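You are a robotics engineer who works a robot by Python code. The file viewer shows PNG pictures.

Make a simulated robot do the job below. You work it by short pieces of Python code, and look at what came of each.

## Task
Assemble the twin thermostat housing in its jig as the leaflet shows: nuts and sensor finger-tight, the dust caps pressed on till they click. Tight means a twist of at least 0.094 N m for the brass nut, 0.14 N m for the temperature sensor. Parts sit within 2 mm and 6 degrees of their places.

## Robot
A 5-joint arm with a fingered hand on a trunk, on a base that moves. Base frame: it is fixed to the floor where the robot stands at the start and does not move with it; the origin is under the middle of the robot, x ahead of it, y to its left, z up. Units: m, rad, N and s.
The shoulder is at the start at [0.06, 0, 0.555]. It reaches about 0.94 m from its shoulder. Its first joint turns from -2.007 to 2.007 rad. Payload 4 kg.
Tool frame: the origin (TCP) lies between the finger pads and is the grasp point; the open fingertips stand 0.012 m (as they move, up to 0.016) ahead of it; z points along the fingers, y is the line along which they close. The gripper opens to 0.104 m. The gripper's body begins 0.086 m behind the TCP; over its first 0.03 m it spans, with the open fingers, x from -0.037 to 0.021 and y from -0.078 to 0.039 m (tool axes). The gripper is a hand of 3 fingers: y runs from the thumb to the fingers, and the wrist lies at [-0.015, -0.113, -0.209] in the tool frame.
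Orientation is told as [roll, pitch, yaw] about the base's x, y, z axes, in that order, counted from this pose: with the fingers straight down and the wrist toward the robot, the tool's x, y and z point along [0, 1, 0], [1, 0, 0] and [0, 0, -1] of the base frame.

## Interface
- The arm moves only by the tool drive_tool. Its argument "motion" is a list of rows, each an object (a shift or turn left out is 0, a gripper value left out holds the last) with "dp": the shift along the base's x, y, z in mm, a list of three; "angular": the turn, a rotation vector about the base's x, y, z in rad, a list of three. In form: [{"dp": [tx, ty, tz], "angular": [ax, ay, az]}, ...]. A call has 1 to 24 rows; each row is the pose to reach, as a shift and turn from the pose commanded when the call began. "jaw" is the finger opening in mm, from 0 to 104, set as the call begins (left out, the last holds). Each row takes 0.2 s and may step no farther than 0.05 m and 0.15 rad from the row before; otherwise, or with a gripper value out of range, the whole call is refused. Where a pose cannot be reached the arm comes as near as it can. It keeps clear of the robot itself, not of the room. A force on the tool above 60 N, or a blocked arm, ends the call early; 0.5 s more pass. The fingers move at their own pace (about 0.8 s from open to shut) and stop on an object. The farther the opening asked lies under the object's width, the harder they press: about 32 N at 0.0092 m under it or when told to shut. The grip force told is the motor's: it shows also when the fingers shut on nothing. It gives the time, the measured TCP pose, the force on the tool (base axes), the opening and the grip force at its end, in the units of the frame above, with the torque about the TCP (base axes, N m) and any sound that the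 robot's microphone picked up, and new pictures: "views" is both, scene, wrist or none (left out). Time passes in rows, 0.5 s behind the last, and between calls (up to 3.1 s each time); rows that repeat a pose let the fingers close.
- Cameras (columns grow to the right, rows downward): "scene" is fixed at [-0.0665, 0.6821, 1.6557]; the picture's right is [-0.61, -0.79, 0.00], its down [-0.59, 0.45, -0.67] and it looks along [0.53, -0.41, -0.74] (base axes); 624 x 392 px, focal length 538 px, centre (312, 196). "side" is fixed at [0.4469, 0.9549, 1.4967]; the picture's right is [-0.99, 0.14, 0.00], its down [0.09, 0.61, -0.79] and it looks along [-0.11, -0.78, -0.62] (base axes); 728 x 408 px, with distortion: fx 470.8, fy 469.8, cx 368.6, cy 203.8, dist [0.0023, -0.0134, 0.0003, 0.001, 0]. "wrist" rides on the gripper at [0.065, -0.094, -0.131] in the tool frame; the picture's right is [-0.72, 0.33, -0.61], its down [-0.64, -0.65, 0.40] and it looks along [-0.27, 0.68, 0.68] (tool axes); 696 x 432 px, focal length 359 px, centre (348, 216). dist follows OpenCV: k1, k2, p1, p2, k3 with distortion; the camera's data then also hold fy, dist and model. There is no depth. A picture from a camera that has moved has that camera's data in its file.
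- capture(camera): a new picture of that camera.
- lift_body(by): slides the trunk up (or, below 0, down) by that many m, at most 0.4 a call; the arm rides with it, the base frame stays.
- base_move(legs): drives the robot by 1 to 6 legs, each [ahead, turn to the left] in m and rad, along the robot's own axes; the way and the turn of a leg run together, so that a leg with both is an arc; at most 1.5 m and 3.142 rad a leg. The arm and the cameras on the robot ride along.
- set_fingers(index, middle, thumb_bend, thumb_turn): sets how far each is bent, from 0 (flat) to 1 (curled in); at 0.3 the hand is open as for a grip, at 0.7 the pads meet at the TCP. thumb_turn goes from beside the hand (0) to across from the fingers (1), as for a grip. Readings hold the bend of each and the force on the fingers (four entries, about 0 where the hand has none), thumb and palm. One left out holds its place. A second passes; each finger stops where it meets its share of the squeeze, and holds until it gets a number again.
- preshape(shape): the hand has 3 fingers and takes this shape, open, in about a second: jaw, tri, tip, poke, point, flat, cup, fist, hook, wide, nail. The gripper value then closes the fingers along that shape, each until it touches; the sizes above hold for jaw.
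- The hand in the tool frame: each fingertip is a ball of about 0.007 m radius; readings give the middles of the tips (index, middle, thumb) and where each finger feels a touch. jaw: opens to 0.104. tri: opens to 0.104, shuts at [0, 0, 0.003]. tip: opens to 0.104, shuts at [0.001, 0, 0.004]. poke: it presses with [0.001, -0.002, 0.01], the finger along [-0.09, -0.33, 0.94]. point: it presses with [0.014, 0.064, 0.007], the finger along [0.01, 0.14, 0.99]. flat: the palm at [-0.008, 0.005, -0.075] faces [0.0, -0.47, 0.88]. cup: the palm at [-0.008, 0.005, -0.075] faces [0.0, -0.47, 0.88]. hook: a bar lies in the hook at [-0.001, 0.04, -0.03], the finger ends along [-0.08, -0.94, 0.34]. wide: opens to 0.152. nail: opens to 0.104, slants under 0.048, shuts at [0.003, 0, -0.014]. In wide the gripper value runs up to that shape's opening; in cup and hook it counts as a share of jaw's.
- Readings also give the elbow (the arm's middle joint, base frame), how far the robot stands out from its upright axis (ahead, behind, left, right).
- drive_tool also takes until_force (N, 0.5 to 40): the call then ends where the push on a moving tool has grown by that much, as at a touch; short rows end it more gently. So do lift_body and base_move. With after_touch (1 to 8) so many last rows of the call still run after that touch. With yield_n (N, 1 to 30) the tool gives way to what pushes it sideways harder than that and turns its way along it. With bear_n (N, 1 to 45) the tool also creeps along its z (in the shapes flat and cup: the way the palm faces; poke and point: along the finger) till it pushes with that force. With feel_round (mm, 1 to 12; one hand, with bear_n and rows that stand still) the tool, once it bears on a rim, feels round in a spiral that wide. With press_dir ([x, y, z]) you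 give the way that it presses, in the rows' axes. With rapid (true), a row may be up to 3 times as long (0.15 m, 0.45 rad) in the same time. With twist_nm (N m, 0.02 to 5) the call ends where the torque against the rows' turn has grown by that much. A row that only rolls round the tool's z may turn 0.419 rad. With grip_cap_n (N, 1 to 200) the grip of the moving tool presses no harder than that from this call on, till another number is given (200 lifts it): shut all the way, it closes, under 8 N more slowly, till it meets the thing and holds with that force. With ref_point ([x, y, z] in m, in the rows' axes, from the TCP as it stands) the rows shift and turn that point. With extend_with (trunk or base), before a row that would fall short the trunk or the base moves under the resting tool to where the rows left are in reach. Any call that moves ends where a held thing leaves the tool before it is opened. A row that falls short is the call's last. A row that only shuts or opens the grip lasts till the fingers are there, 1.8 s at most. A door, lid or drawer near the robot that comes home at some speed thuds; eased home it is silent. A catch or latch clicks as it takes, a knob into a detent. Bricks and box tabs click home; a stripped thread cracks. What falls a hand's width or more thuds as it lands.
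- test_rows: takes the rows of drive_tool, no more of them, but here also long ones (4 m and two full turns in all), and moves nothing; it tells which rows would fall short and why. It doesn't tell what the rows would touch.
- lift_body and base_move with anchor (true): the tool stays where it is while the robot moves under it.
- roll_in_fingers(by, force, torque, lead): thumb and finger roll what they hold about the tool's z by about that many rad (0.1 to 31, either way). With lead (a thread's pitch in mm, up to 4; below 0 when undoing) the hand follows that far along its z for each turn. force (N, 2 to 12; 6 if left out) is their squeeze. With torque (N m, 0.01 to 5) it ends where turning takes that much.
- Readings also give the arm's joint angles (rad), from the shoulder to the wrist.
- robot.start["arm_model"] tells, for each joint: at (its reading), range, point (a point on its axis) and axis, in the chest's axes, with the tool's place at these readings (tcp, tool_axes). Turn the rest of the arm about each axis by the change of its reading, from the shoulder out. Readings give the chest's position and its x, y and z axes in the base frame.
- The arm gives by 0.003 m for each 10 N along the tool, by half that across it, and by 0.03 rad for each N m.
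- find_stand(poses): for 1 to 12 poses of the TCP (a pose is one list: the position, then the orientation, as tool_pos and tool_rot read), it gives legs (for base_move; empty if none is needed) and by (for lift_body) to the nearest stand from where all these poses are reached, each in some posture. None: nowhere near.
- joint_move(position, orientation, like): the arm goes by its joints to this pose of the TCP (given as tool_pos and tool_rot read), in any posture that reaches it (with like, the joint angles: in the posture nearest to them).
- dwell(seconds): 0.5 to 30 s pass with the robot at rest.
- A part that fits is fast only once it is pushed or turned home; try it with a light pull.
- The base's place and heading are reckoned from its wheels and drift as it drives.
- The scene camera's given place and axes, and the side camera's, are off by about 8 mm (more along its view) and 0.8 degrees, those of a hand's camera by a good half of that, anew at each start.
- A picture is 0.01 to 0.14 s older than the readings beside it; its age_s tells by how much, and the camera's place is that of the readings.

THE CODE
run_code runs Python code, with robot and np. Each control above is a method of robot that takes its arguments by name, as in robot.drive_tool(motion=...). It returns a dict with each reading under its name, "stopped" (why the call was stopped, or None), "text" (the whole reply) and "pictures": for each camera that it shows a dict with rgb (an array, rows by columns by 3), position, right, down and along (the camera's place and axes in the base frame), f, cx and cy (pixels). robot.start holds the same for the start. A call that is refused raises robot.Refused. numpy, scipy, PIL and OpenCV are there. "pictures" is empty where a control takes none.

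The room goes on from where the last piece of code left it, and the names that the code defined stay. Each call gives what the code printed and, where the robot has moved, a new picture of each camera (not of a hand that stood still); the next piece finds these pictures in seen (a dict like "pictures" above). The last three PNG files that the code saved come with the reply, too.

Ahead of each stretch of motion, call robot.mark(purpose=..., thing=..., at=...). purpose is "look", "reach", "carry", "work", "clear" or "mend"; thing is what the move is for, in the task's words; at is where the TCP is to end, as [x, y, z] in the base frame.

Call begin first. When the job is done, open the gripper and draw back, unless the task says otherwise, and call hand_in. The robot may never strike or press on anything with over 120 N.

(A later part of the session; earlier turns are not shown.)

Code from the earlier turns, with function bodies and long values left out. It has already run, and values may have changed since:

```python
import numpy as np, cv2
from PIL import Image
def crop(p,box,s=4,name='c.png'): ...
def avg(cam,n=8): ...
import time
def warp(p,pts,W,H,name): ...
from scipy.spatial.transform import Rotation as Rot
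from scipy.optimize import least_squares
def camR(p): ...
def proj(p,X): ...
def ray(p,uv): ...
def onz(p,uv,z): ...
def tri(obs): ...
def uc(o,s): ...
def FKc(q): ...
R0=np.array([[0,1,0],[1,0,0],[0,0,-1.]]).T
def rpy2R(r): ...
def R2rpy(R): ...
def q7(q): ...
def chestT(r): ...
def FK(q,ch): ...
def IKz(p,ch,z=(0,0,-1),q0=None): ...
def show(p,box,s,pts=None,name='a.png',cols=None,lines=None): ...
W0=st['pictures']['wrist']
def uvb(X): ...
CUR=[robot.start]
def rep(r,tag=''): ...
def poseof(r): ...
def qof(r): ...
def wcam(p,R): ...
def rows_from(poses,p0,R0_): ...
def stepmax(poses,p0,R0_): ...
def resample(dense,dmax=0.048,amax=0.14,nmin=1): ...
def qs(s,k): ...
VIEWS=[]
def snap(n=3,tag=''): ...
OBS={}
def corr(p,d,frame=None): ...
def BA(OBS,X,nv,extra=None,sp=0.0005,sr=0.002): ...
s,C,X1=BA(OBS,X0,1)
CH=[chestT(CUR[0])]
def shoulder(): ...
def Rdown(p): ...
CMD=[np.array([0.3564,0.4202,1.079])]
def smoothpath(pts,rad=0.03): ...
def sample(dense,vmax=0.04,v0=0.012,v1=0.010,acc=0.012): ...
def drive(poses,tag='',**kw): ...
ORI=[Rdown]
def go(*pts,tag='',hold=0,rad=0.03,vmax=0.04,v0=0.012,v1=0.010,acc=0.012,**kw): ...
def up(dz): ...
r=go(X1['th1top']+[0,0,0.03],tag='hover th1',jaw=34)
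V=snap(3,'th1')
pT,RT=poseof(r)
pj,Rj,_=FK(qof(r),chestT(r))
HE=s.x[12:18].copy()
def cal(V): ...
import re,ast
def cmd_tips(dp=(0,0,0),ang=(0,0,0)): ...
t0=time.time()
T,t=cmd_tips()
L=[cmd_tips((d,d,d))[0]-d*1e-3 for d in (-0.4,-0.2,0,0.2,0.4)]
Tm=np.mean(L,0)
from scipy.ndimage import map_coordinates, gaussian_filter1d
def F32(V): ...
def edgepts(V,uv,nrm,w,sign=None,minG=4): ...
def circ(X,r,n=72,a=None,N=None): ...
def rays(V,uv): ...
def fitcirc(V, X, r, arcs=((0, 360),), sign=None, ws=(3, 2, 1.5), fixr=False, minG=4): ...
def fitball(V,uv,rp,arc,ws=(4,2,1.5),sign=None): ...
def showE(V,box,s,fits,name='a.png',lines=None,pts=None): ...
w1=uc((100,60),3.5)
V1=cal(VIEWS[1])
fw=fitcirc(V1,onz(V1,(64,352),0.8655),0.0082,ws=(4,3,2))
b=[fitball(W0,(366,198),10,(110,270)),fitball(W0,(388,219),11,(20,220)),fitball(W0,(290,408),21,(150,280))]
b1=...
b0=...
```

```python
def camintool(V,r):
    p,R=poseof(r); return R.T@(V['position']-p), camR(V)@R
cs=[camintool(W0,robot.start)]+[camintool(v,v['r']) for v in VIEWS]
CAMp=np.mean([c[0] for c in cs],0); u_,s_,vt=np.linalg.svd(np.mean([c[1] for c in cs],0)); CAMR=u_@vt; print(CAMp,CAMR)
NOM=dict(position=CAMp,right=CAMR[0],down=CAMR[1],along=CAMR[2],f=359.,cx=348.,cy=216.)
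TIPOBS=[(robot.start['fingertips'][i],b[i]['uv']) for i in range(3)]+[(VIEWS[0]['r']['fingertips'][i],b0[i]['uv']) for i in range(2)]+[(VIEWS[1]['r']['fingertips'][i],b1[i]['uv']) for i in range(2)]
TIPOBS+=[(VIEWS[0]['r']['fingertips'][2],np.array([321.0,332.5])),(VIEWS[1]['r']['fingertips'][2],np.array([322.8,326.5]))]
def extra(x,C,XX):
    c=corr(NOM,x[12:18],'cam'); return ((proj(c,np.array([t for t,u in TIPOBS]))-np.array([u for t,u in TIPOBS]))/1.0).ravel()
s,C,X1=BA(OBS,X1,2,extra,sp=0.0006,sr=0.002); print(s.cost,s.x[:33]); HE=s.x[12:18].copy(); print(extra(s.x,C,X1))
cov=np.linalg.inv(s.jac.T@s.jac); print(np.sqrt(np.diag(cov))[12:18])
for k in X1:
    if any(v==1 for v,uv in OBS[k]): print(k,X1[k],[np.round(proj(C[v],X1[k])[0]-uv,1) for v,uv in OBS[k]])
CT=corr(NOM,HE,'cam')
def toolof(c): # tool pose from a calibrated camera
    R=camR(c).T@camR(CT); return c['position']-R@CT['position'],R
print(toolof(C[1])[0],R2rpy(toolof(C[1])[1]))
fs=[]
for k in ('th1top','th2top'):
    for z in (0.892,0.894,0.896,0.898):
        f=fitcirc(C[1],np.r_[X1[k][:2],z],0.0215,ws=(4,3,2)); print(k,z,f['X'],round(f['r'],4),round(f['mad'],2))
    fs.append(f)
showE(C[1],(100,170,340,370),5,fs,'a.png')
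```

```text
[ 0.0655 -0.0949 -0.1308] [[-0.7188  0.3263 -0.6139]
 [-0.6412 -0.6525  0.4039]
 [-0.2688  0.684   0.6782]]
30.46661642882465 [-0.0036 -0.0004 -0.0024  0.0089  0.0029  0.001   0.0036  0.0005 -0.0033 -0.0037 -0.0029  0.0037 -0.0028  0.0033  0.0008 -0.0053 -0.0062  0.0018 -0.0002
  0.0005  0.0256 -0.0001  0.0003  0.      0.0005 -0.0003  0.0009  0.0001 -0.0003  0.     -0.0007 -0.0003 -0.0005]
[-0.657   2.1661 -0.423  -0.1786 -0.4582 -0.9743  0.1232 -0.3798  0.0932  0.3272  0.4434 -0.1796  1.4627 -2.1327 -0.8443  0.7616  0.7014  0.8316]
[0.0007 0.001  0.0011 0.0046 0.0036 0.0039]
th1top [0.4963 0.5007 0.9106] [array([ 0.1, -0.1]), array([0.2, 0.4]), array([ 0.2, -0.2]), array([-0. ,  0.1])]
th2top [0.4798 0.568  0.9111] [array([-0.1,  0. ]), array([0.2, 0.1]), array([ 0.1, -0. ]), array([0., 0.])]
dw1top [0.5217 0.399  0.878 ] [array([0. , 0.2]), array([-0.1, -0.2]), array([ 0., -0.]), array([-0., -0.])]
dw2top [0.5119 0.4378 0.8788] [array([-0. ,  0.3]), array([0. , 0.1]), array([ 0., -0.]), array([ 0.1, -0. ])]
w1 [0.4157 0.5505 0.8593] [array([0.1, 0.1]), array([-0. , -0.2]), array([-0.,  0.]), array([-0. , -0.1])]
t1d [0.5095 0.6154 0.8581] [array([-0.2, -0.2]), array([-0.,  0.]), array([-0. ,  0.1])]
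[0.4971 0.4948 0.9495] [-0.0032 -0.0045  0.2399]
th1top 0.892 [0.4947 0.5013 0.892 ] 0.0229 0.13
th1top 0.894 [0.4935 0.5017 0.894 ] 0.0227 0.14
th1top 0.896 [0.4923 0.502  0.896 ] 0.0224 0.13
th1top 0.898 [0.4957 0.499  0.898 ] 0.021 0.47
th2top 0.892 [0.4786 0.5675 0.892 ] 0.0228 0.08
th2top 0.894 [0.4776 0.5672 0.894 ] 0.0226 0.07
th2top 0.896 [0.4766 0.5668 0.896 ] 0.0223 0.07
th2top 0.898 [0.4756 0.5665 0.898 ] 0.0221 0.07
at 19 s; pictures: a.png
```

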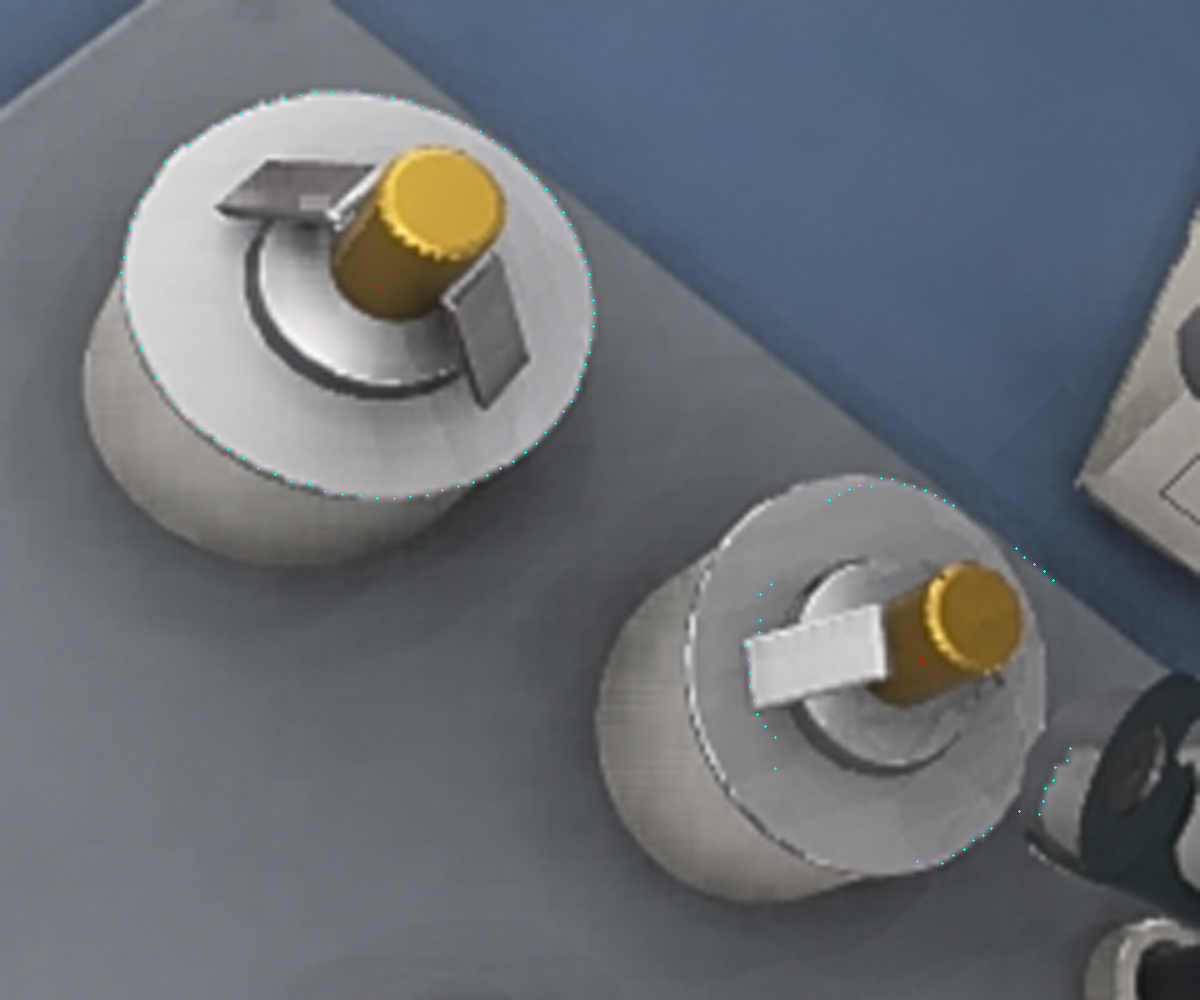

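```python
pa,Ra=toolof(C[1]); tgt=np.r_[X1['th1top'][:2],0.9095]-Ra@np.array([-0.0025,0.0015,0]); d=tgt-pa; print(tgt,d)
# keep my record of the commanded pose equal to the controller's
CMD[0]=np.array([0.4974,0.4972,0.9477]); CMD[1]=Rdown(CMD[0])
r=go(CMD[0]+[d[0],d[1],-0.012],CMD[0]+d,tag='down',vmax=0.015,v0=0.008,v1=0.005,acc=0.004,jaw=30)
print(CMD[0],r['fingertips'])
V=snap(3,'th1 open'); print(toolof(cal(V))[0])
show(cal(V),(200,180,440,400),5,proj(cal(V),np.array([X1['th1top'],X1['th2top']])),'a.png')
```

```text
[0.4943 0.5027 0.9095] [-0.0028  0.008  -0.04  ]
down | clock=20.3 pos=[0.4943, 0.5042, 0.9068] rot=[0.004, -0.005, 0.248] force=[-1.0, 0.3, -0.2] torque=[-0.01, -0.01, -0.02] gap=0.0301 grip=0.1  
    joints allow a turn about the tool's z of: [0.0, 0.0]
[0.4946 0.5052 0.9077] [[0.0067, 0.022, 0.004], [-0.0115, 0.0219, 0.0045], [-0.0007, -0.0236, 0.0024]]
[0.4949 0.5037 0.9069]
at 20 s; pictures: scene, wrist, side, a.png
```

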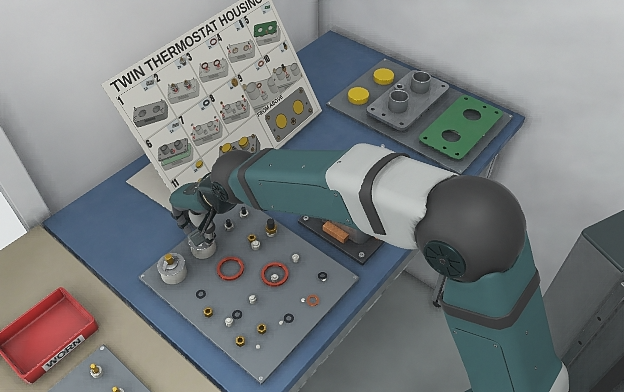

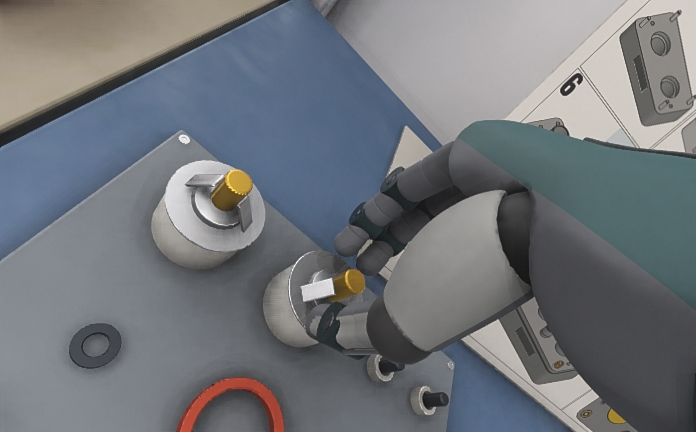

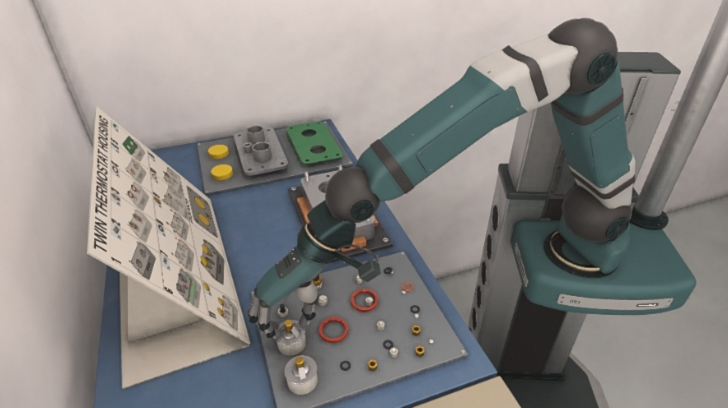

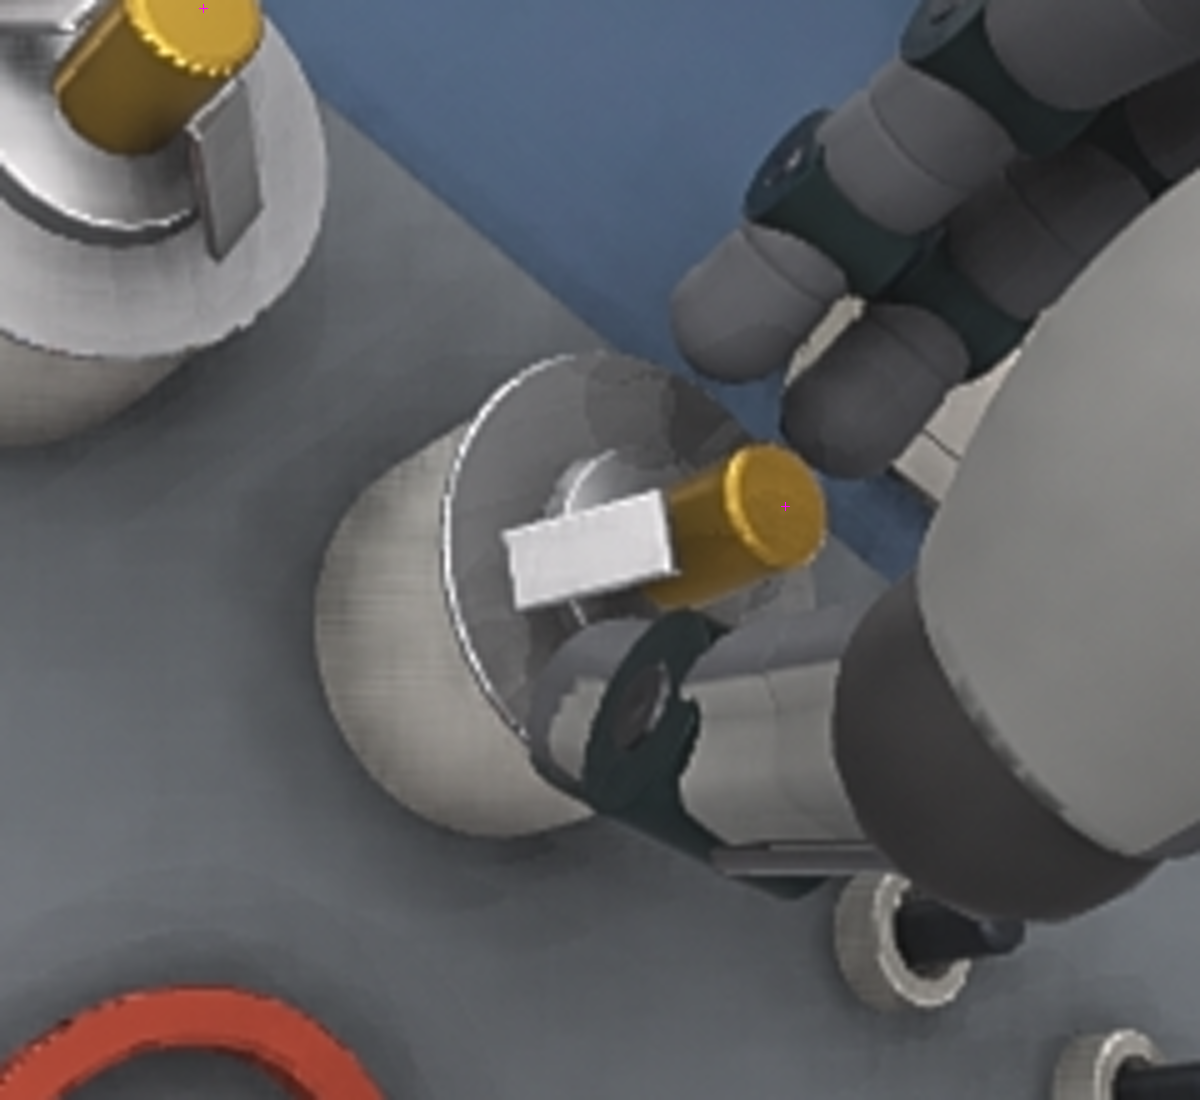

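```python
V=VIEWS[2]; c2=cal(V)
crop(V,(40,100,480,432),3,'a.png')
def addcirc(name,i,X,r,cam=None,**kw):
    f=fitcirc(cam or C[i],X,r,**kw); OBS.setdefault(name,[]); OBS[name]=[o for o in OBS[name] if o[0]!=i]+[(i,f['uv'])]; 
    X1.setdefault(name,f['X']); print(name,i,f['X'],round(f['r']*1e3,2),round(f['mad'],2),f['n']); return f
C[2]=c2; fs=[]
for i in (0,1,2):
    fs.append(addcirc('fl2',i,np.r_[X1['th2top'][:2],0.8897],0.023,ws=(3,2,1.5)))
    fs.append(addcirc('w1',i,X1['w1'],0.0086,arcs=((-100,100),),ws=(3,2,1.5),sign=(1,1,1)))
    fs.append(addcirc('w1i',i,X1['w1'],0.0044,ws=(3,2,1.5),sign=(-1,-1,-1)))
showE(c2,(40,100,480,432),3,fs[-3:],'a.png')
```

```text
fl2 0 [0.4797 0.5678 0.8897] 23.28 0.12 90
w1 0 [0.4162 0.5506 0.8593] 8.32 0.08 50
w1i 0 [0.4156 0.5505 0.8593] 4.08 0.1 90
fl2 1 [0.4797 0.5679 0.8897] 23.09 0.08 90
w1 1 [0.4157 0.5505 0.8593] 8.47 0.04 50
w1i 1 [0.4156 0.5505 0.8593] 4.16 0.04 90
fl2 2 [0.479  0.5682 0.8897] 22.89 0.06 87
w1 2 [0.4157 0.551  0.8593] 8.42 0.04 50
w1i 2 [0.4156 0.551  0.8593] 4.17 0.04 90
at 20 s; pictures: a.png
```

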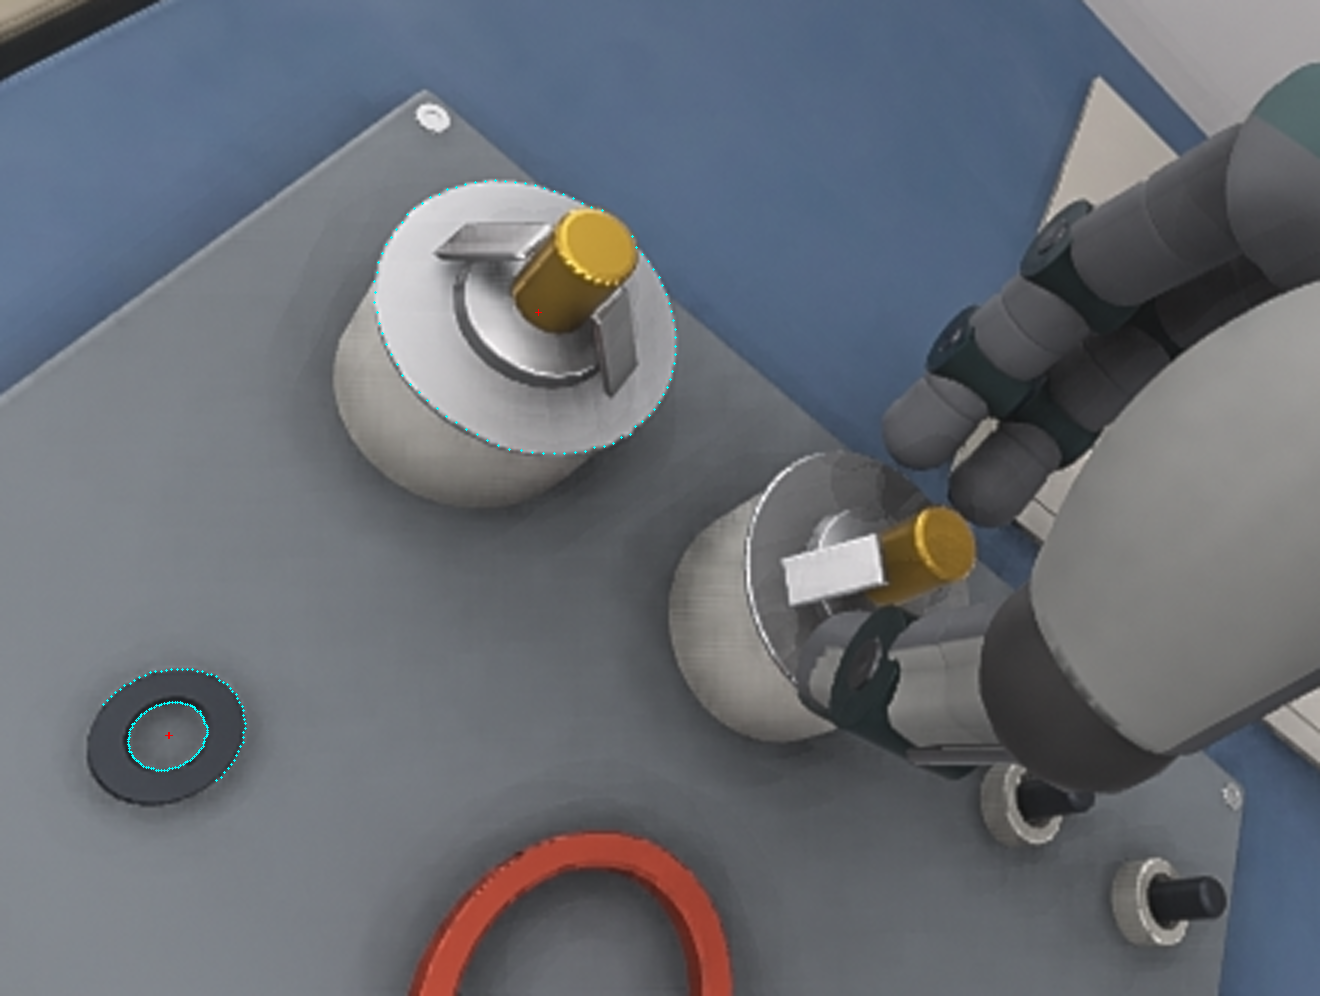

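```python
w2=uc((40,100),3)
for k,uv in {'t1d':(433,117),'th2top':(596,247),'th1top':(945,544),'dw1top':(1209,896),'t1a':(1232,796)}.items(): OBS[k].append((2,w2(*uv)))
s,C,X1=BA(OBS,X1,3,extra,sp=0.001,sr=0.003); print(s.cost,s.x[12:39]); HE=s.x[12:18].copy(); CT=corr(NOM,HE,'cam')
for i in range(3):
    p,R=toolof(C[i]); print(i,p,R2rpy(R),VIEWS[i]['r']['tool_pos'],VIEWS[i]['r']['cmd'][0] if 'cmd' in VIEWS[i]['r'] else '', FK(qof(VIEWS[i]['r']),CH[0])[0])
for k in X1:
    if any(v==2 for v,uv in OBS[k]): print(k,X1[k],[np.round(proj(C[v],X1[k])[0]-uv,1) for v,uv in OBS[k]])
p,R=toolof(C[2]); print(R.T@(X1['th1top']-p))
L=[cmd_tips((d,d,d))[0]-d*1e-3 for d in (-0.4,-0.2,0,0.2,0.4)]; print(np.mean(L,0)-np.array(CUR[0]['fingertips'])@CMD[1].T, CMD[0])
```

```text
33.49115523783358 [-0.0025  0.0031  0.0007 -0.0044 -0.0048  0.0008 -0.0006  0.0018  0.0242 -0.0005  0.0006 -0.     -0.0002 -0.001   0.0002  0.0002 -0.0001 -0.0005 -0.0005
 -0.0011 -0.0009  0.0002 -0.0004  0.0007  0.0005  0.0011  0.0016]
0 [0.3568 0.4208 1.0789] [ 0.0017 -0.0049  0.1399] [0.3564, 0.4202, 1.079]  [0.3562 0.4216 1.0798]
1 [0.4973 0.4949 0.9491] [-0.0032 -0.0053  0.2394] [0.4973, 0.4954, 0.9491] [0.498  0.499  0.9466] [0.4966 0.4967 0.9499]
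2 [0.4951 0.5035 0.9075] [ 0.0015 -0.0032  0.2491] [0.4943, 0.5042, 0.9068] [0.4946 0.5052 0.9077] [0.4937 0.5058 0.9073]
t1a [0.565  0.3853 0.858 ] [array([ 0.2, -0.2]), array([ 0.4, -0.3]), array([0.1, 0.1]), array([-0.2, -0.2])]
th1top [0.4965 0.5008 0.91  ] [array([ 0. , -0.1]), array([0.2, 0.4]), array([ 0.2, -0.2]), array([-0. ,  0.1]), array([-0. , -0.1])]
th2top [0.4801 0.5683 0.9104] [array([-0.1,  0.1]), array([0.2, 0.2]), array([0.1, 0.1]), array([-0.1,  0.2]), array([ 0.2, -0.2])]
dw1top [0.522  0.3989 0.8771] [array([-0.1,  0.2]), array([-0.3, -0. ]), array([-0. , -0.1]), array([ 0. , -0.1]), array([0. , 0.2])]
w1 [0.4158 0.5509 0.859 ] [array([ 0.1, -0. ]), array([-0.1, -0.2]), array([-0.2,  0.1]), array([ 0. , -0.1]), array([0., 0.])]
t1d [0.5096 0.6156 0.858 ] [array([-0.2, -0.3]), array([ 0.1, -0.1]), array([-0. ,  0.1]), array([-0.1,  0. ])]
fl2 [0.4804 0.5684 0.8883] [array([-0.1, -0. ]), array([-0. , -0.1]), array([0.1, 0.1])]
w1i [0.4159 0.5509 0.8583] [array([0.1, 0. ]), array([-0. , -0.1]), array([-0. ,  0.1])]
[-0.003   0.0007 -0.0026]
[[0.4949 0.5047 0.9078]
 [0.4947 0.5059 0.9083]
 [0.4953 0.5061 0.9072]] [0.4946 0.5052 0.9077]
at 20 s; pictures: scene, wrist, side
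```

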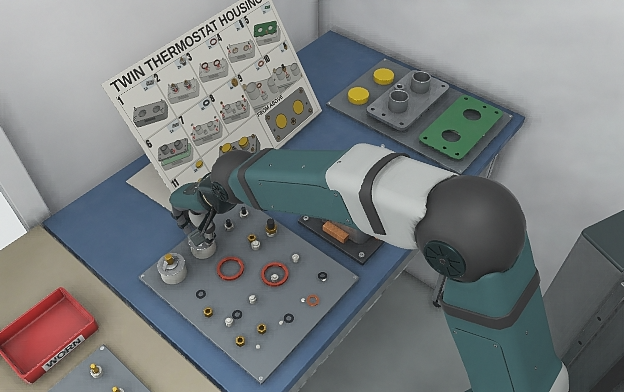

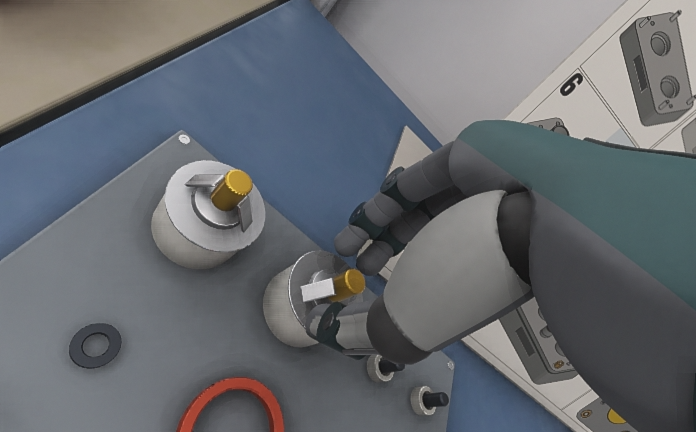

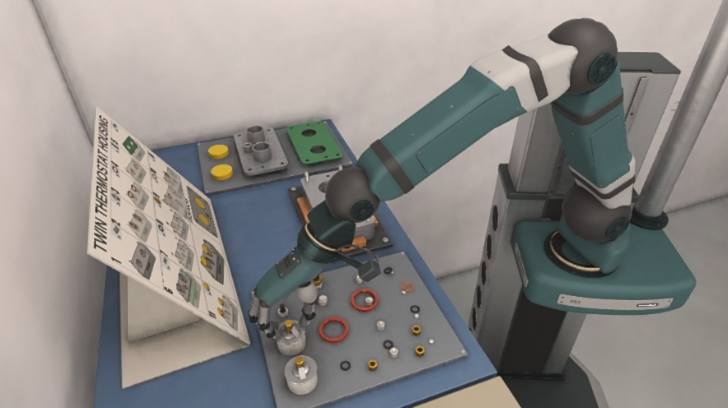

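```python
def grip(jaw,tag='grip',n=1,**kw):
    r=drive([(CMD[0],CMD[1])]*n,tag,jaw=jaw,**kw); print('   tips',r['fingertips'],'ff',r['finger forces']); return r
r=grip(0,grip_cap_n=14)
V=snap(2,'th1 held in cup'); crop(V,(200,180,440,400),4,'a.png')
if r['finger_gap']>0.003 and np.linalg.norm(r['contact_force'])<8:
    robot.mark(purpose='carry',thing='thermostat',at=[0.418,0.137,0.915])
    r=go(up(0.055),tag='lift',vmax=0.02,v0=0.004,v1=0.012,acc=0.006); print(r['fingertips'],r['finger forces'])
    V=snap(2,'th1 lifted'); crop(V,(200,180,440,400),4,'b.png')
```

```text
grip | clock=21.6 pos=[0.4943, 0.5043, 0.9072] rot=[0.002, -0.005, 0.248] force=[0.4, 0.8, 0.4] torque=[0.0, 0.03, -0.02] gap=0.0077 grip=6.3  
    mean force: [0.09, 0.21, 0.44]
    touch: [[0.001, 0.0029, 0.0047], -, [0.001, -0.0088, 0.0068]]
    joints allow a turn about the tool's z of: [0.0, 0.0]
   tips [[0.0065, 0.0072, 0.0048], [-0.0102, 0.0119, 0.0046], [0.0, -0.0157, 0.0028]] ff [0.7, 0.2, 0.1, 0.0, 0.6, 0.0]
lift | clock=23.1 pos=[0.495, 0.5048, 0.9652] rot=[0.004, -0.005, 0.248] force=[-0.3, 0.2, -1.7] torque=[0.02, 0.0, -0.01] gap=0.0052 grip=14.4  
    touch: [-, [-0.009, 0.0073, 0.0055], [-0.0005, -0.0038, 0.0023]]
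    joints allow a turn about the tool's z of: [0.0, 0.0]
[[0.006, 0.0009, 0.0019], [-0.0109, 0.0108, 0.0043], [0.0011, -0.0081, 0.0017]] [0.1, 6.6, 0.1, 0.0, 10.2, 0.0]
at 23 s; pictures: scene, wrist, side, a.png, b.png
```

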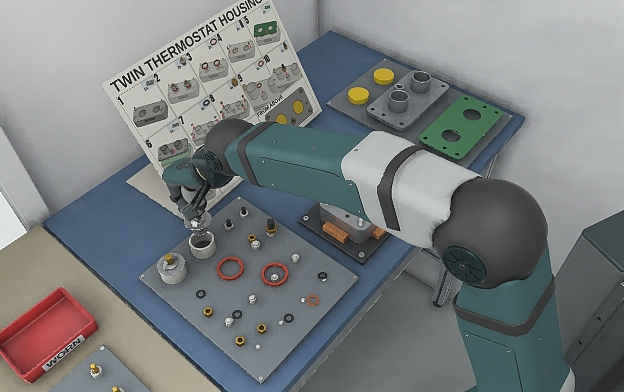

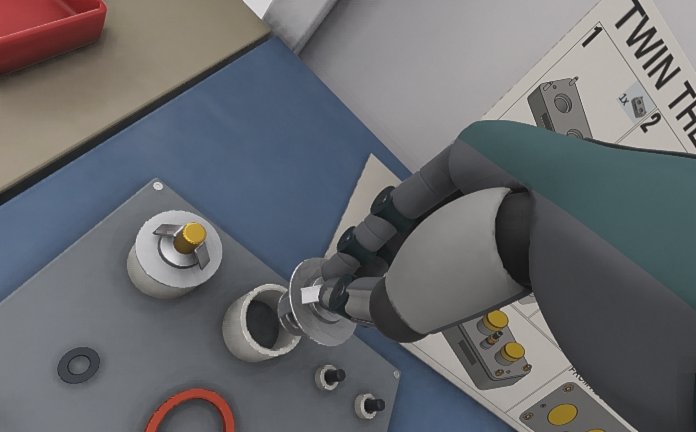

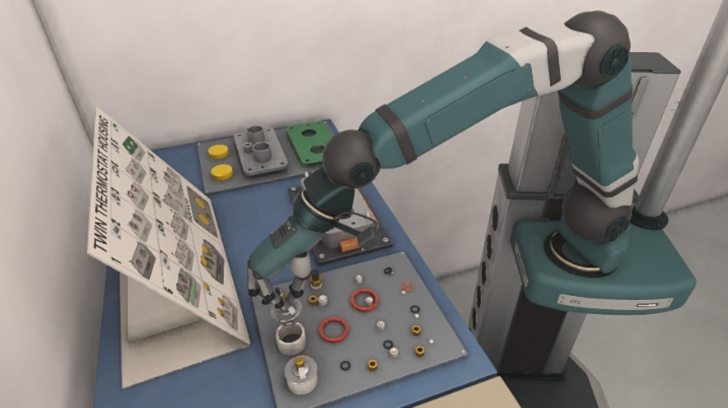

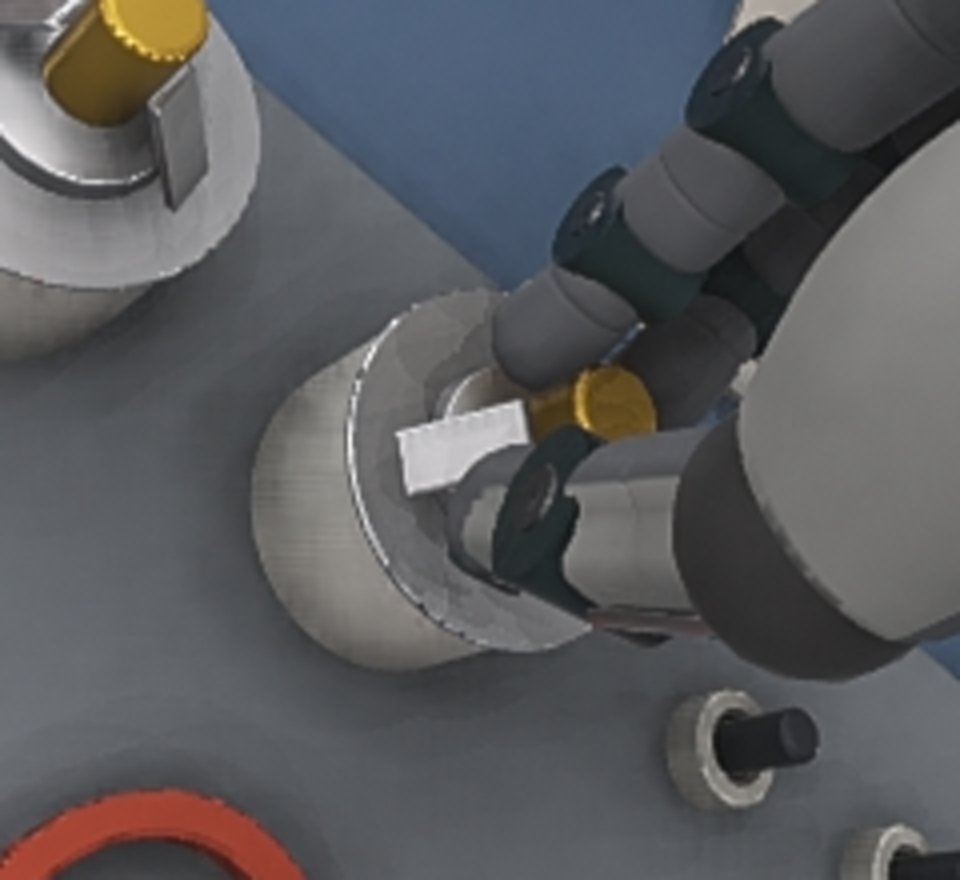

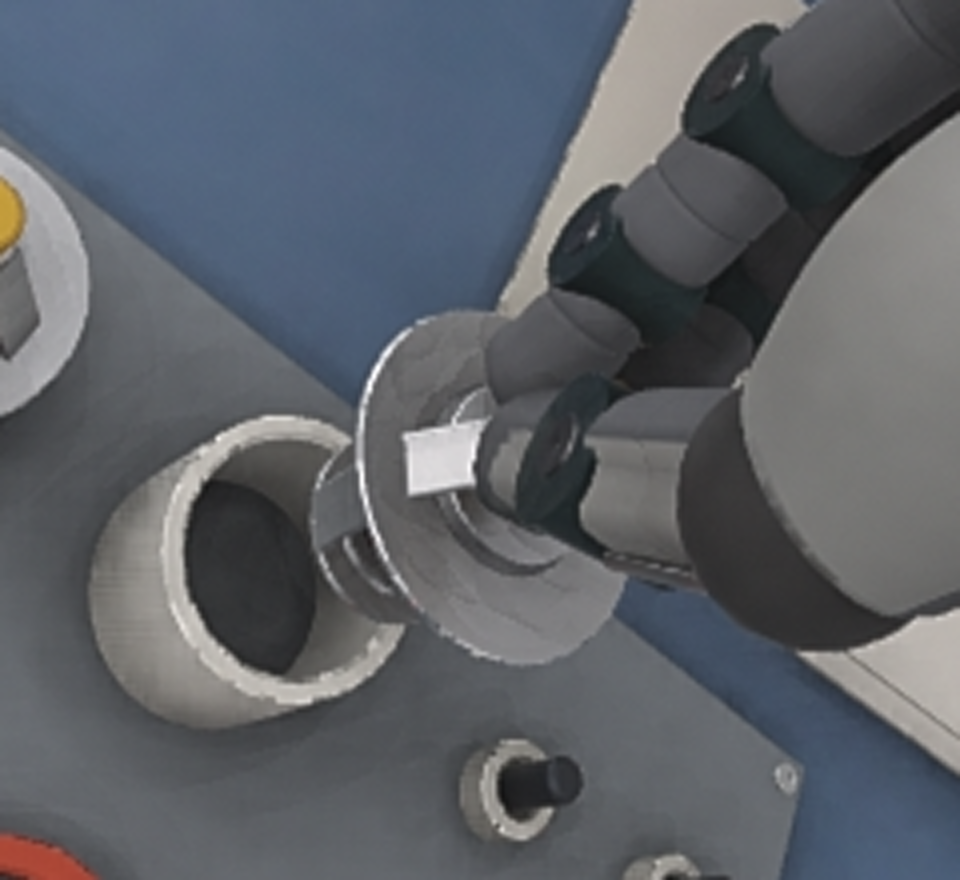

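```python
def incam(V): # picture expressed in the tool frame
    q=dict(V); q.update({k:CT[k] for k in('position','right','down','along')}); F32(V); q['f32']=V['f32']; return q
def fitcirc3(V,X,r,N=(0,0,1.),arcs=((0,360),),ws=(5,3,2,1.5),sign=None,sN=0.3,step=3.):
    X=np.array(X,float);N=np.array(N,float);N/=np.linalg.norm(N); N0=N.copy(); d=X-V['position']; a0=np.arctan2(d[1],d[0]) 
    a=np.radians(np.concatenate([np.arange(x,y,step) for x,y in arcs]))
    def cc(X,N,a):
        e1=d-N*(d@N);e1/=np.linalg.norm(e1);e2=np.cross(N,e1); return X+r*(np.cos(a)[:,None]*e1+np.sin(a)[:,None]*e2)
    for w in ws:
        uv=proj(V,cc(X,N,a)); tg=proj(V,cc(X,N,a+.01))-uv; n=np.c_[tg[:,1],-tg[:,0]]; n/=np.linalg.norm(n,axis=1)[:,None]; n*=np.sign(((uv-proj(V,X))*n).sum(1))[:,None]
        E,ok=edgepts(V,uv,n,w,sign); E=E[ok]; D=rays(V,E)
        def un(x): NN=N0+[x[3],x[4],0]; return x[:3]*1e-3,NN/np.linalg.norm(NN)
        def f(x):
            XX,NN=un(x); Q=V['position']+D*(((XX-V['position'])@NN)/(D@NN))[:,None]
            return np.r_[(np.linalg.norm(Q-XX,axis=1)-r)*1e3,x[3:]/sN*0.1]
        so=least_squares(f,np.r_[X*1e3,(N/N[2]*N0[2]-N0)[:2]],loss='cauchy',f_scale=0.15); X,N=un(so.x)
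    return dict(X=X,N=N,r=r,uv=proj(V,X)[0],E=E,mad=np.median(abs(so.fun)),line=proj(V,cc(X,N,np.linspace(0,2*np.pi,90))))
def fitpts3(V,uvs,r,X,N=(0,0,1.)):
    D=rays(V,np.array(uvs,float)); N0=np.array(N,float)
    def un(x): NN=N0+[x[3],x[4],0]; return x[:3]*1e-3,NN/np.linalg.norm(NN)
    def f(x):
        XX,NN=un(x); Q=V['position']+D*(((XX-V['position'])@NN)/(D@NN))[:,None]; return (np.linalg.norm(Q-XX,axis=1)-r)*1e3
    so=least_squares(f,np.r_[np.array(X)*1e3,0,0]); return un(so.x)
Vt=incam(VIEWS[-1]); u4=uc((200,180),4)
X,N=fitpts3(Vt,[u4(*p) for p in [(480,311),(420,322),(375,365),(357,440),(365,520),(400,590),(450,645),(520,664),(590,637),(622,590)]],0.023,(0,0,0.02)); print(X,N)
f=fitcirc3(Vt,X,0.023,N,arcs=((60,310),),ws=(2,1.5)); print(f['X'],f['N'],f['mad'])
showE(Vt,(260,230,400,370),7,[f],'a.png')
f0=fitcirc3(incam(VIEWS[-2]),(-0.003,0.0007,0.019),0.023,arcs=((60,310),),ws=(3,2,1.5)); print(f0['X'],f0['N'],f0['mad'])
SDx=avg('side',4);SCx=avg('scene',4)
Image.fromarray(np.hstack([crop(SDx,(240,250,330,360),8,'b.png'),crop(SCx,(155,160,245,270),8,'b.png')])).save('b.png')
```

```text
[-0.0046 -0.0013  0.0219] [ 0.0535 -0.0581  0.9969]
[-0.0042 -0.0016  0.0214] [ 0.0505 -0.0789  0.9956] 0.06476110411641686
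[-0.0024 -0.0013  0.0182] [ 0.04   -0.0191  0.999 ] 0.10090445386234416
at 23 s; pictures: a.png, b.png
```

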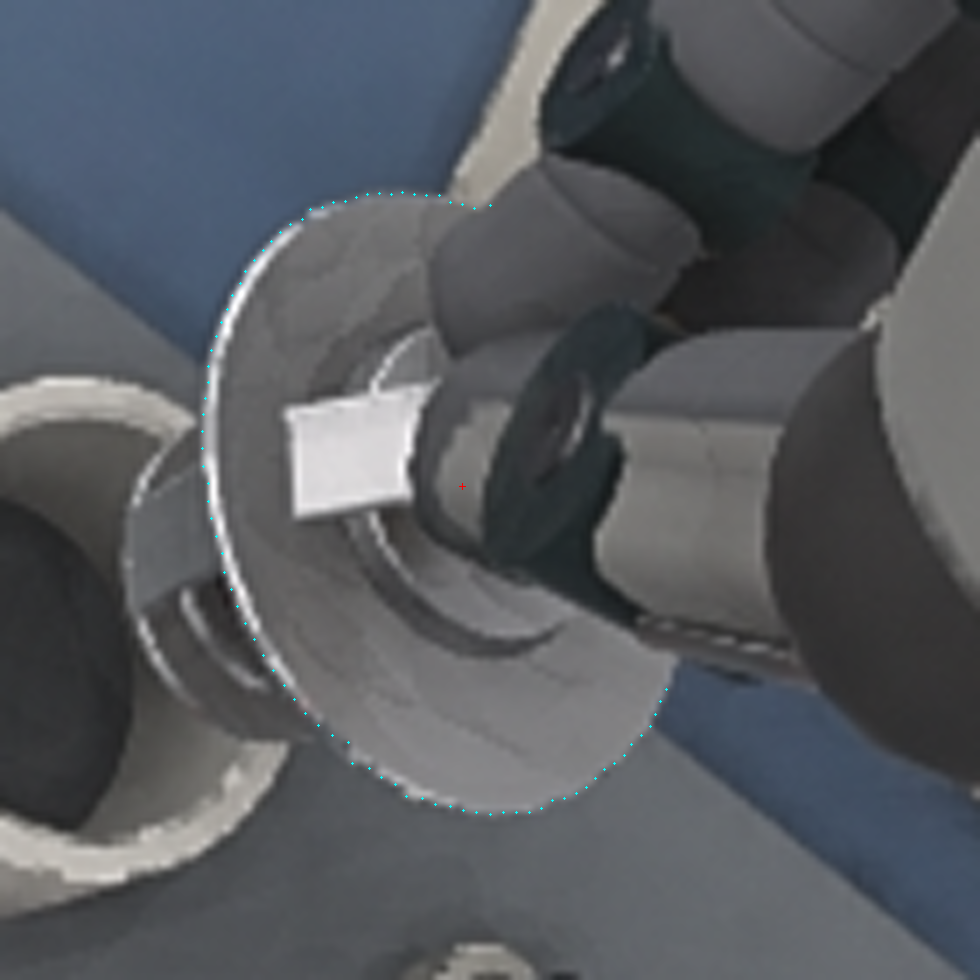

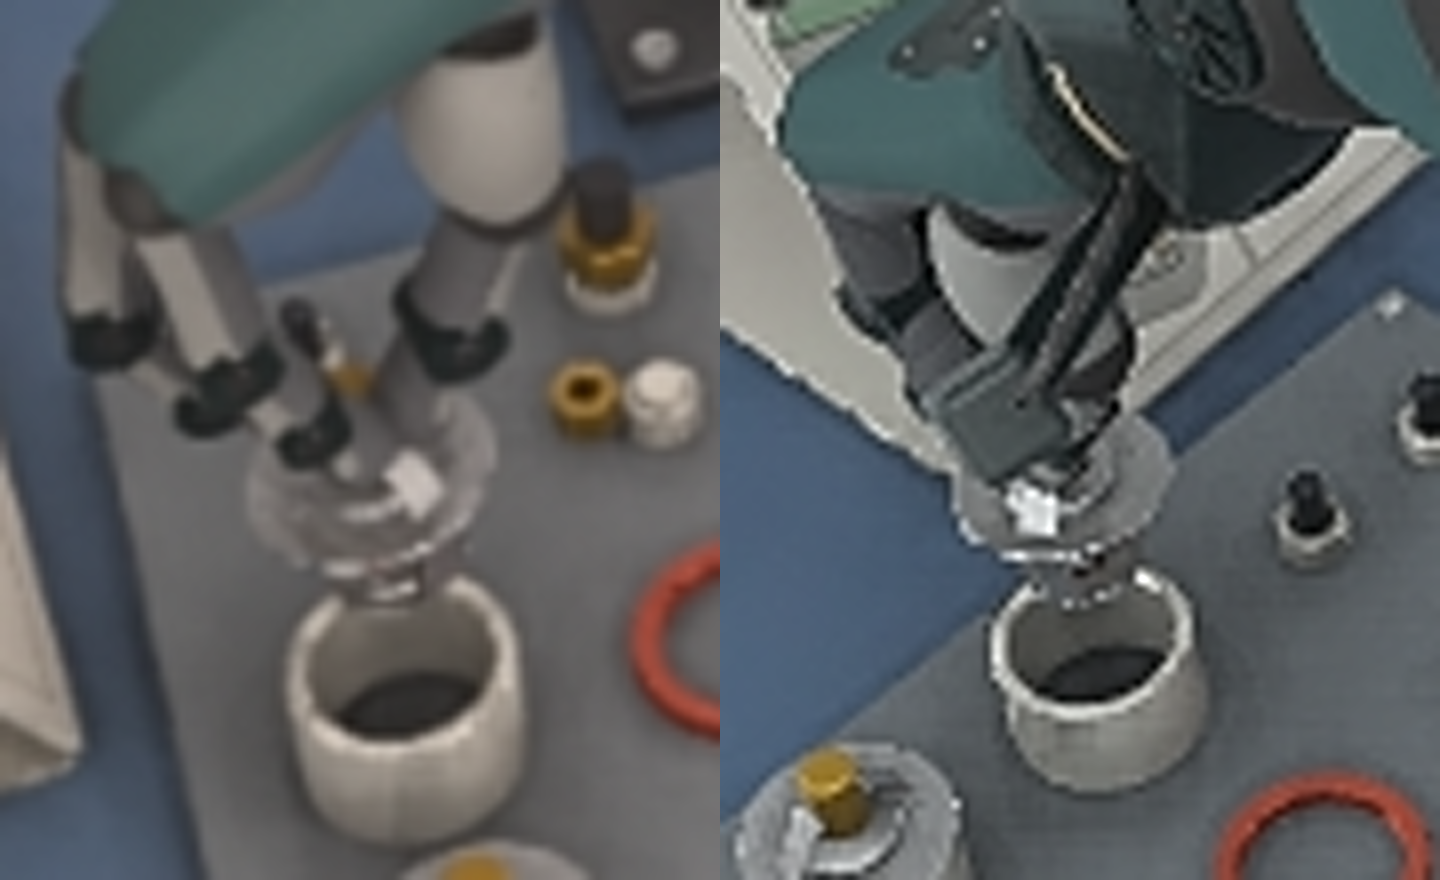

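```python
print(X1['boreR'],X1['boreL'],X1['studFL'])
off=f['X'].copy(); tp=X1['boreR']-Rdown(X1['boreR'])@np.r_[off[:2],0]; tp[2]=0.98
r=go(np.r_[CMD[0][:2]+[-0.01,-0.03],1.0],np.r_[tp[:2]+[0.005,0.04],1.0],tp,tag='over boreR',v1=0.006,hold=1); print(CMD[0],r['fingertips'],r['finger forces'],r['joint angles'])
V=snap(3,'over boreR'); c=cal(V)
show(c,(0,80,480,432),3,proj(c,np.array(list(X1.values()))),'a.png')
```

```text
[0.4164 0.137  0.8987] [0.395  0.226  0.8987] [0.4223 0.2783 0.9207]
over boreR | clock=25.9 pos=[0.419, 0.1405, 0.9807] rot=[0.003, 0.002, -0.428] force=[0.1, -0.7, -1.0] torque=[0.01, -0.01, -0.03] gap=0.0045 grip=14.1  
    touch: [-, [-0.0097, 0.006, 0.0047], [-0.0004, -0.0039, 0.0031]]
    joints allow a turn about the tool's z of: [0.0, 0.0]
[0.4196 0.1402 0.98  ] [[0.0051, 0.0008, 0.0019], [-0.0112, 0.01, 0.0031], [-0.0001, -0.0089, 0.0019]] [0.1, 6.8, 0.0, 0.0, 10.7, 0.0] [1.833, 0.101, 0.0, 1.85, 0.0, 0.545, 0.003]
at 26 s; pictures: scene, wrist, side, a.png
```

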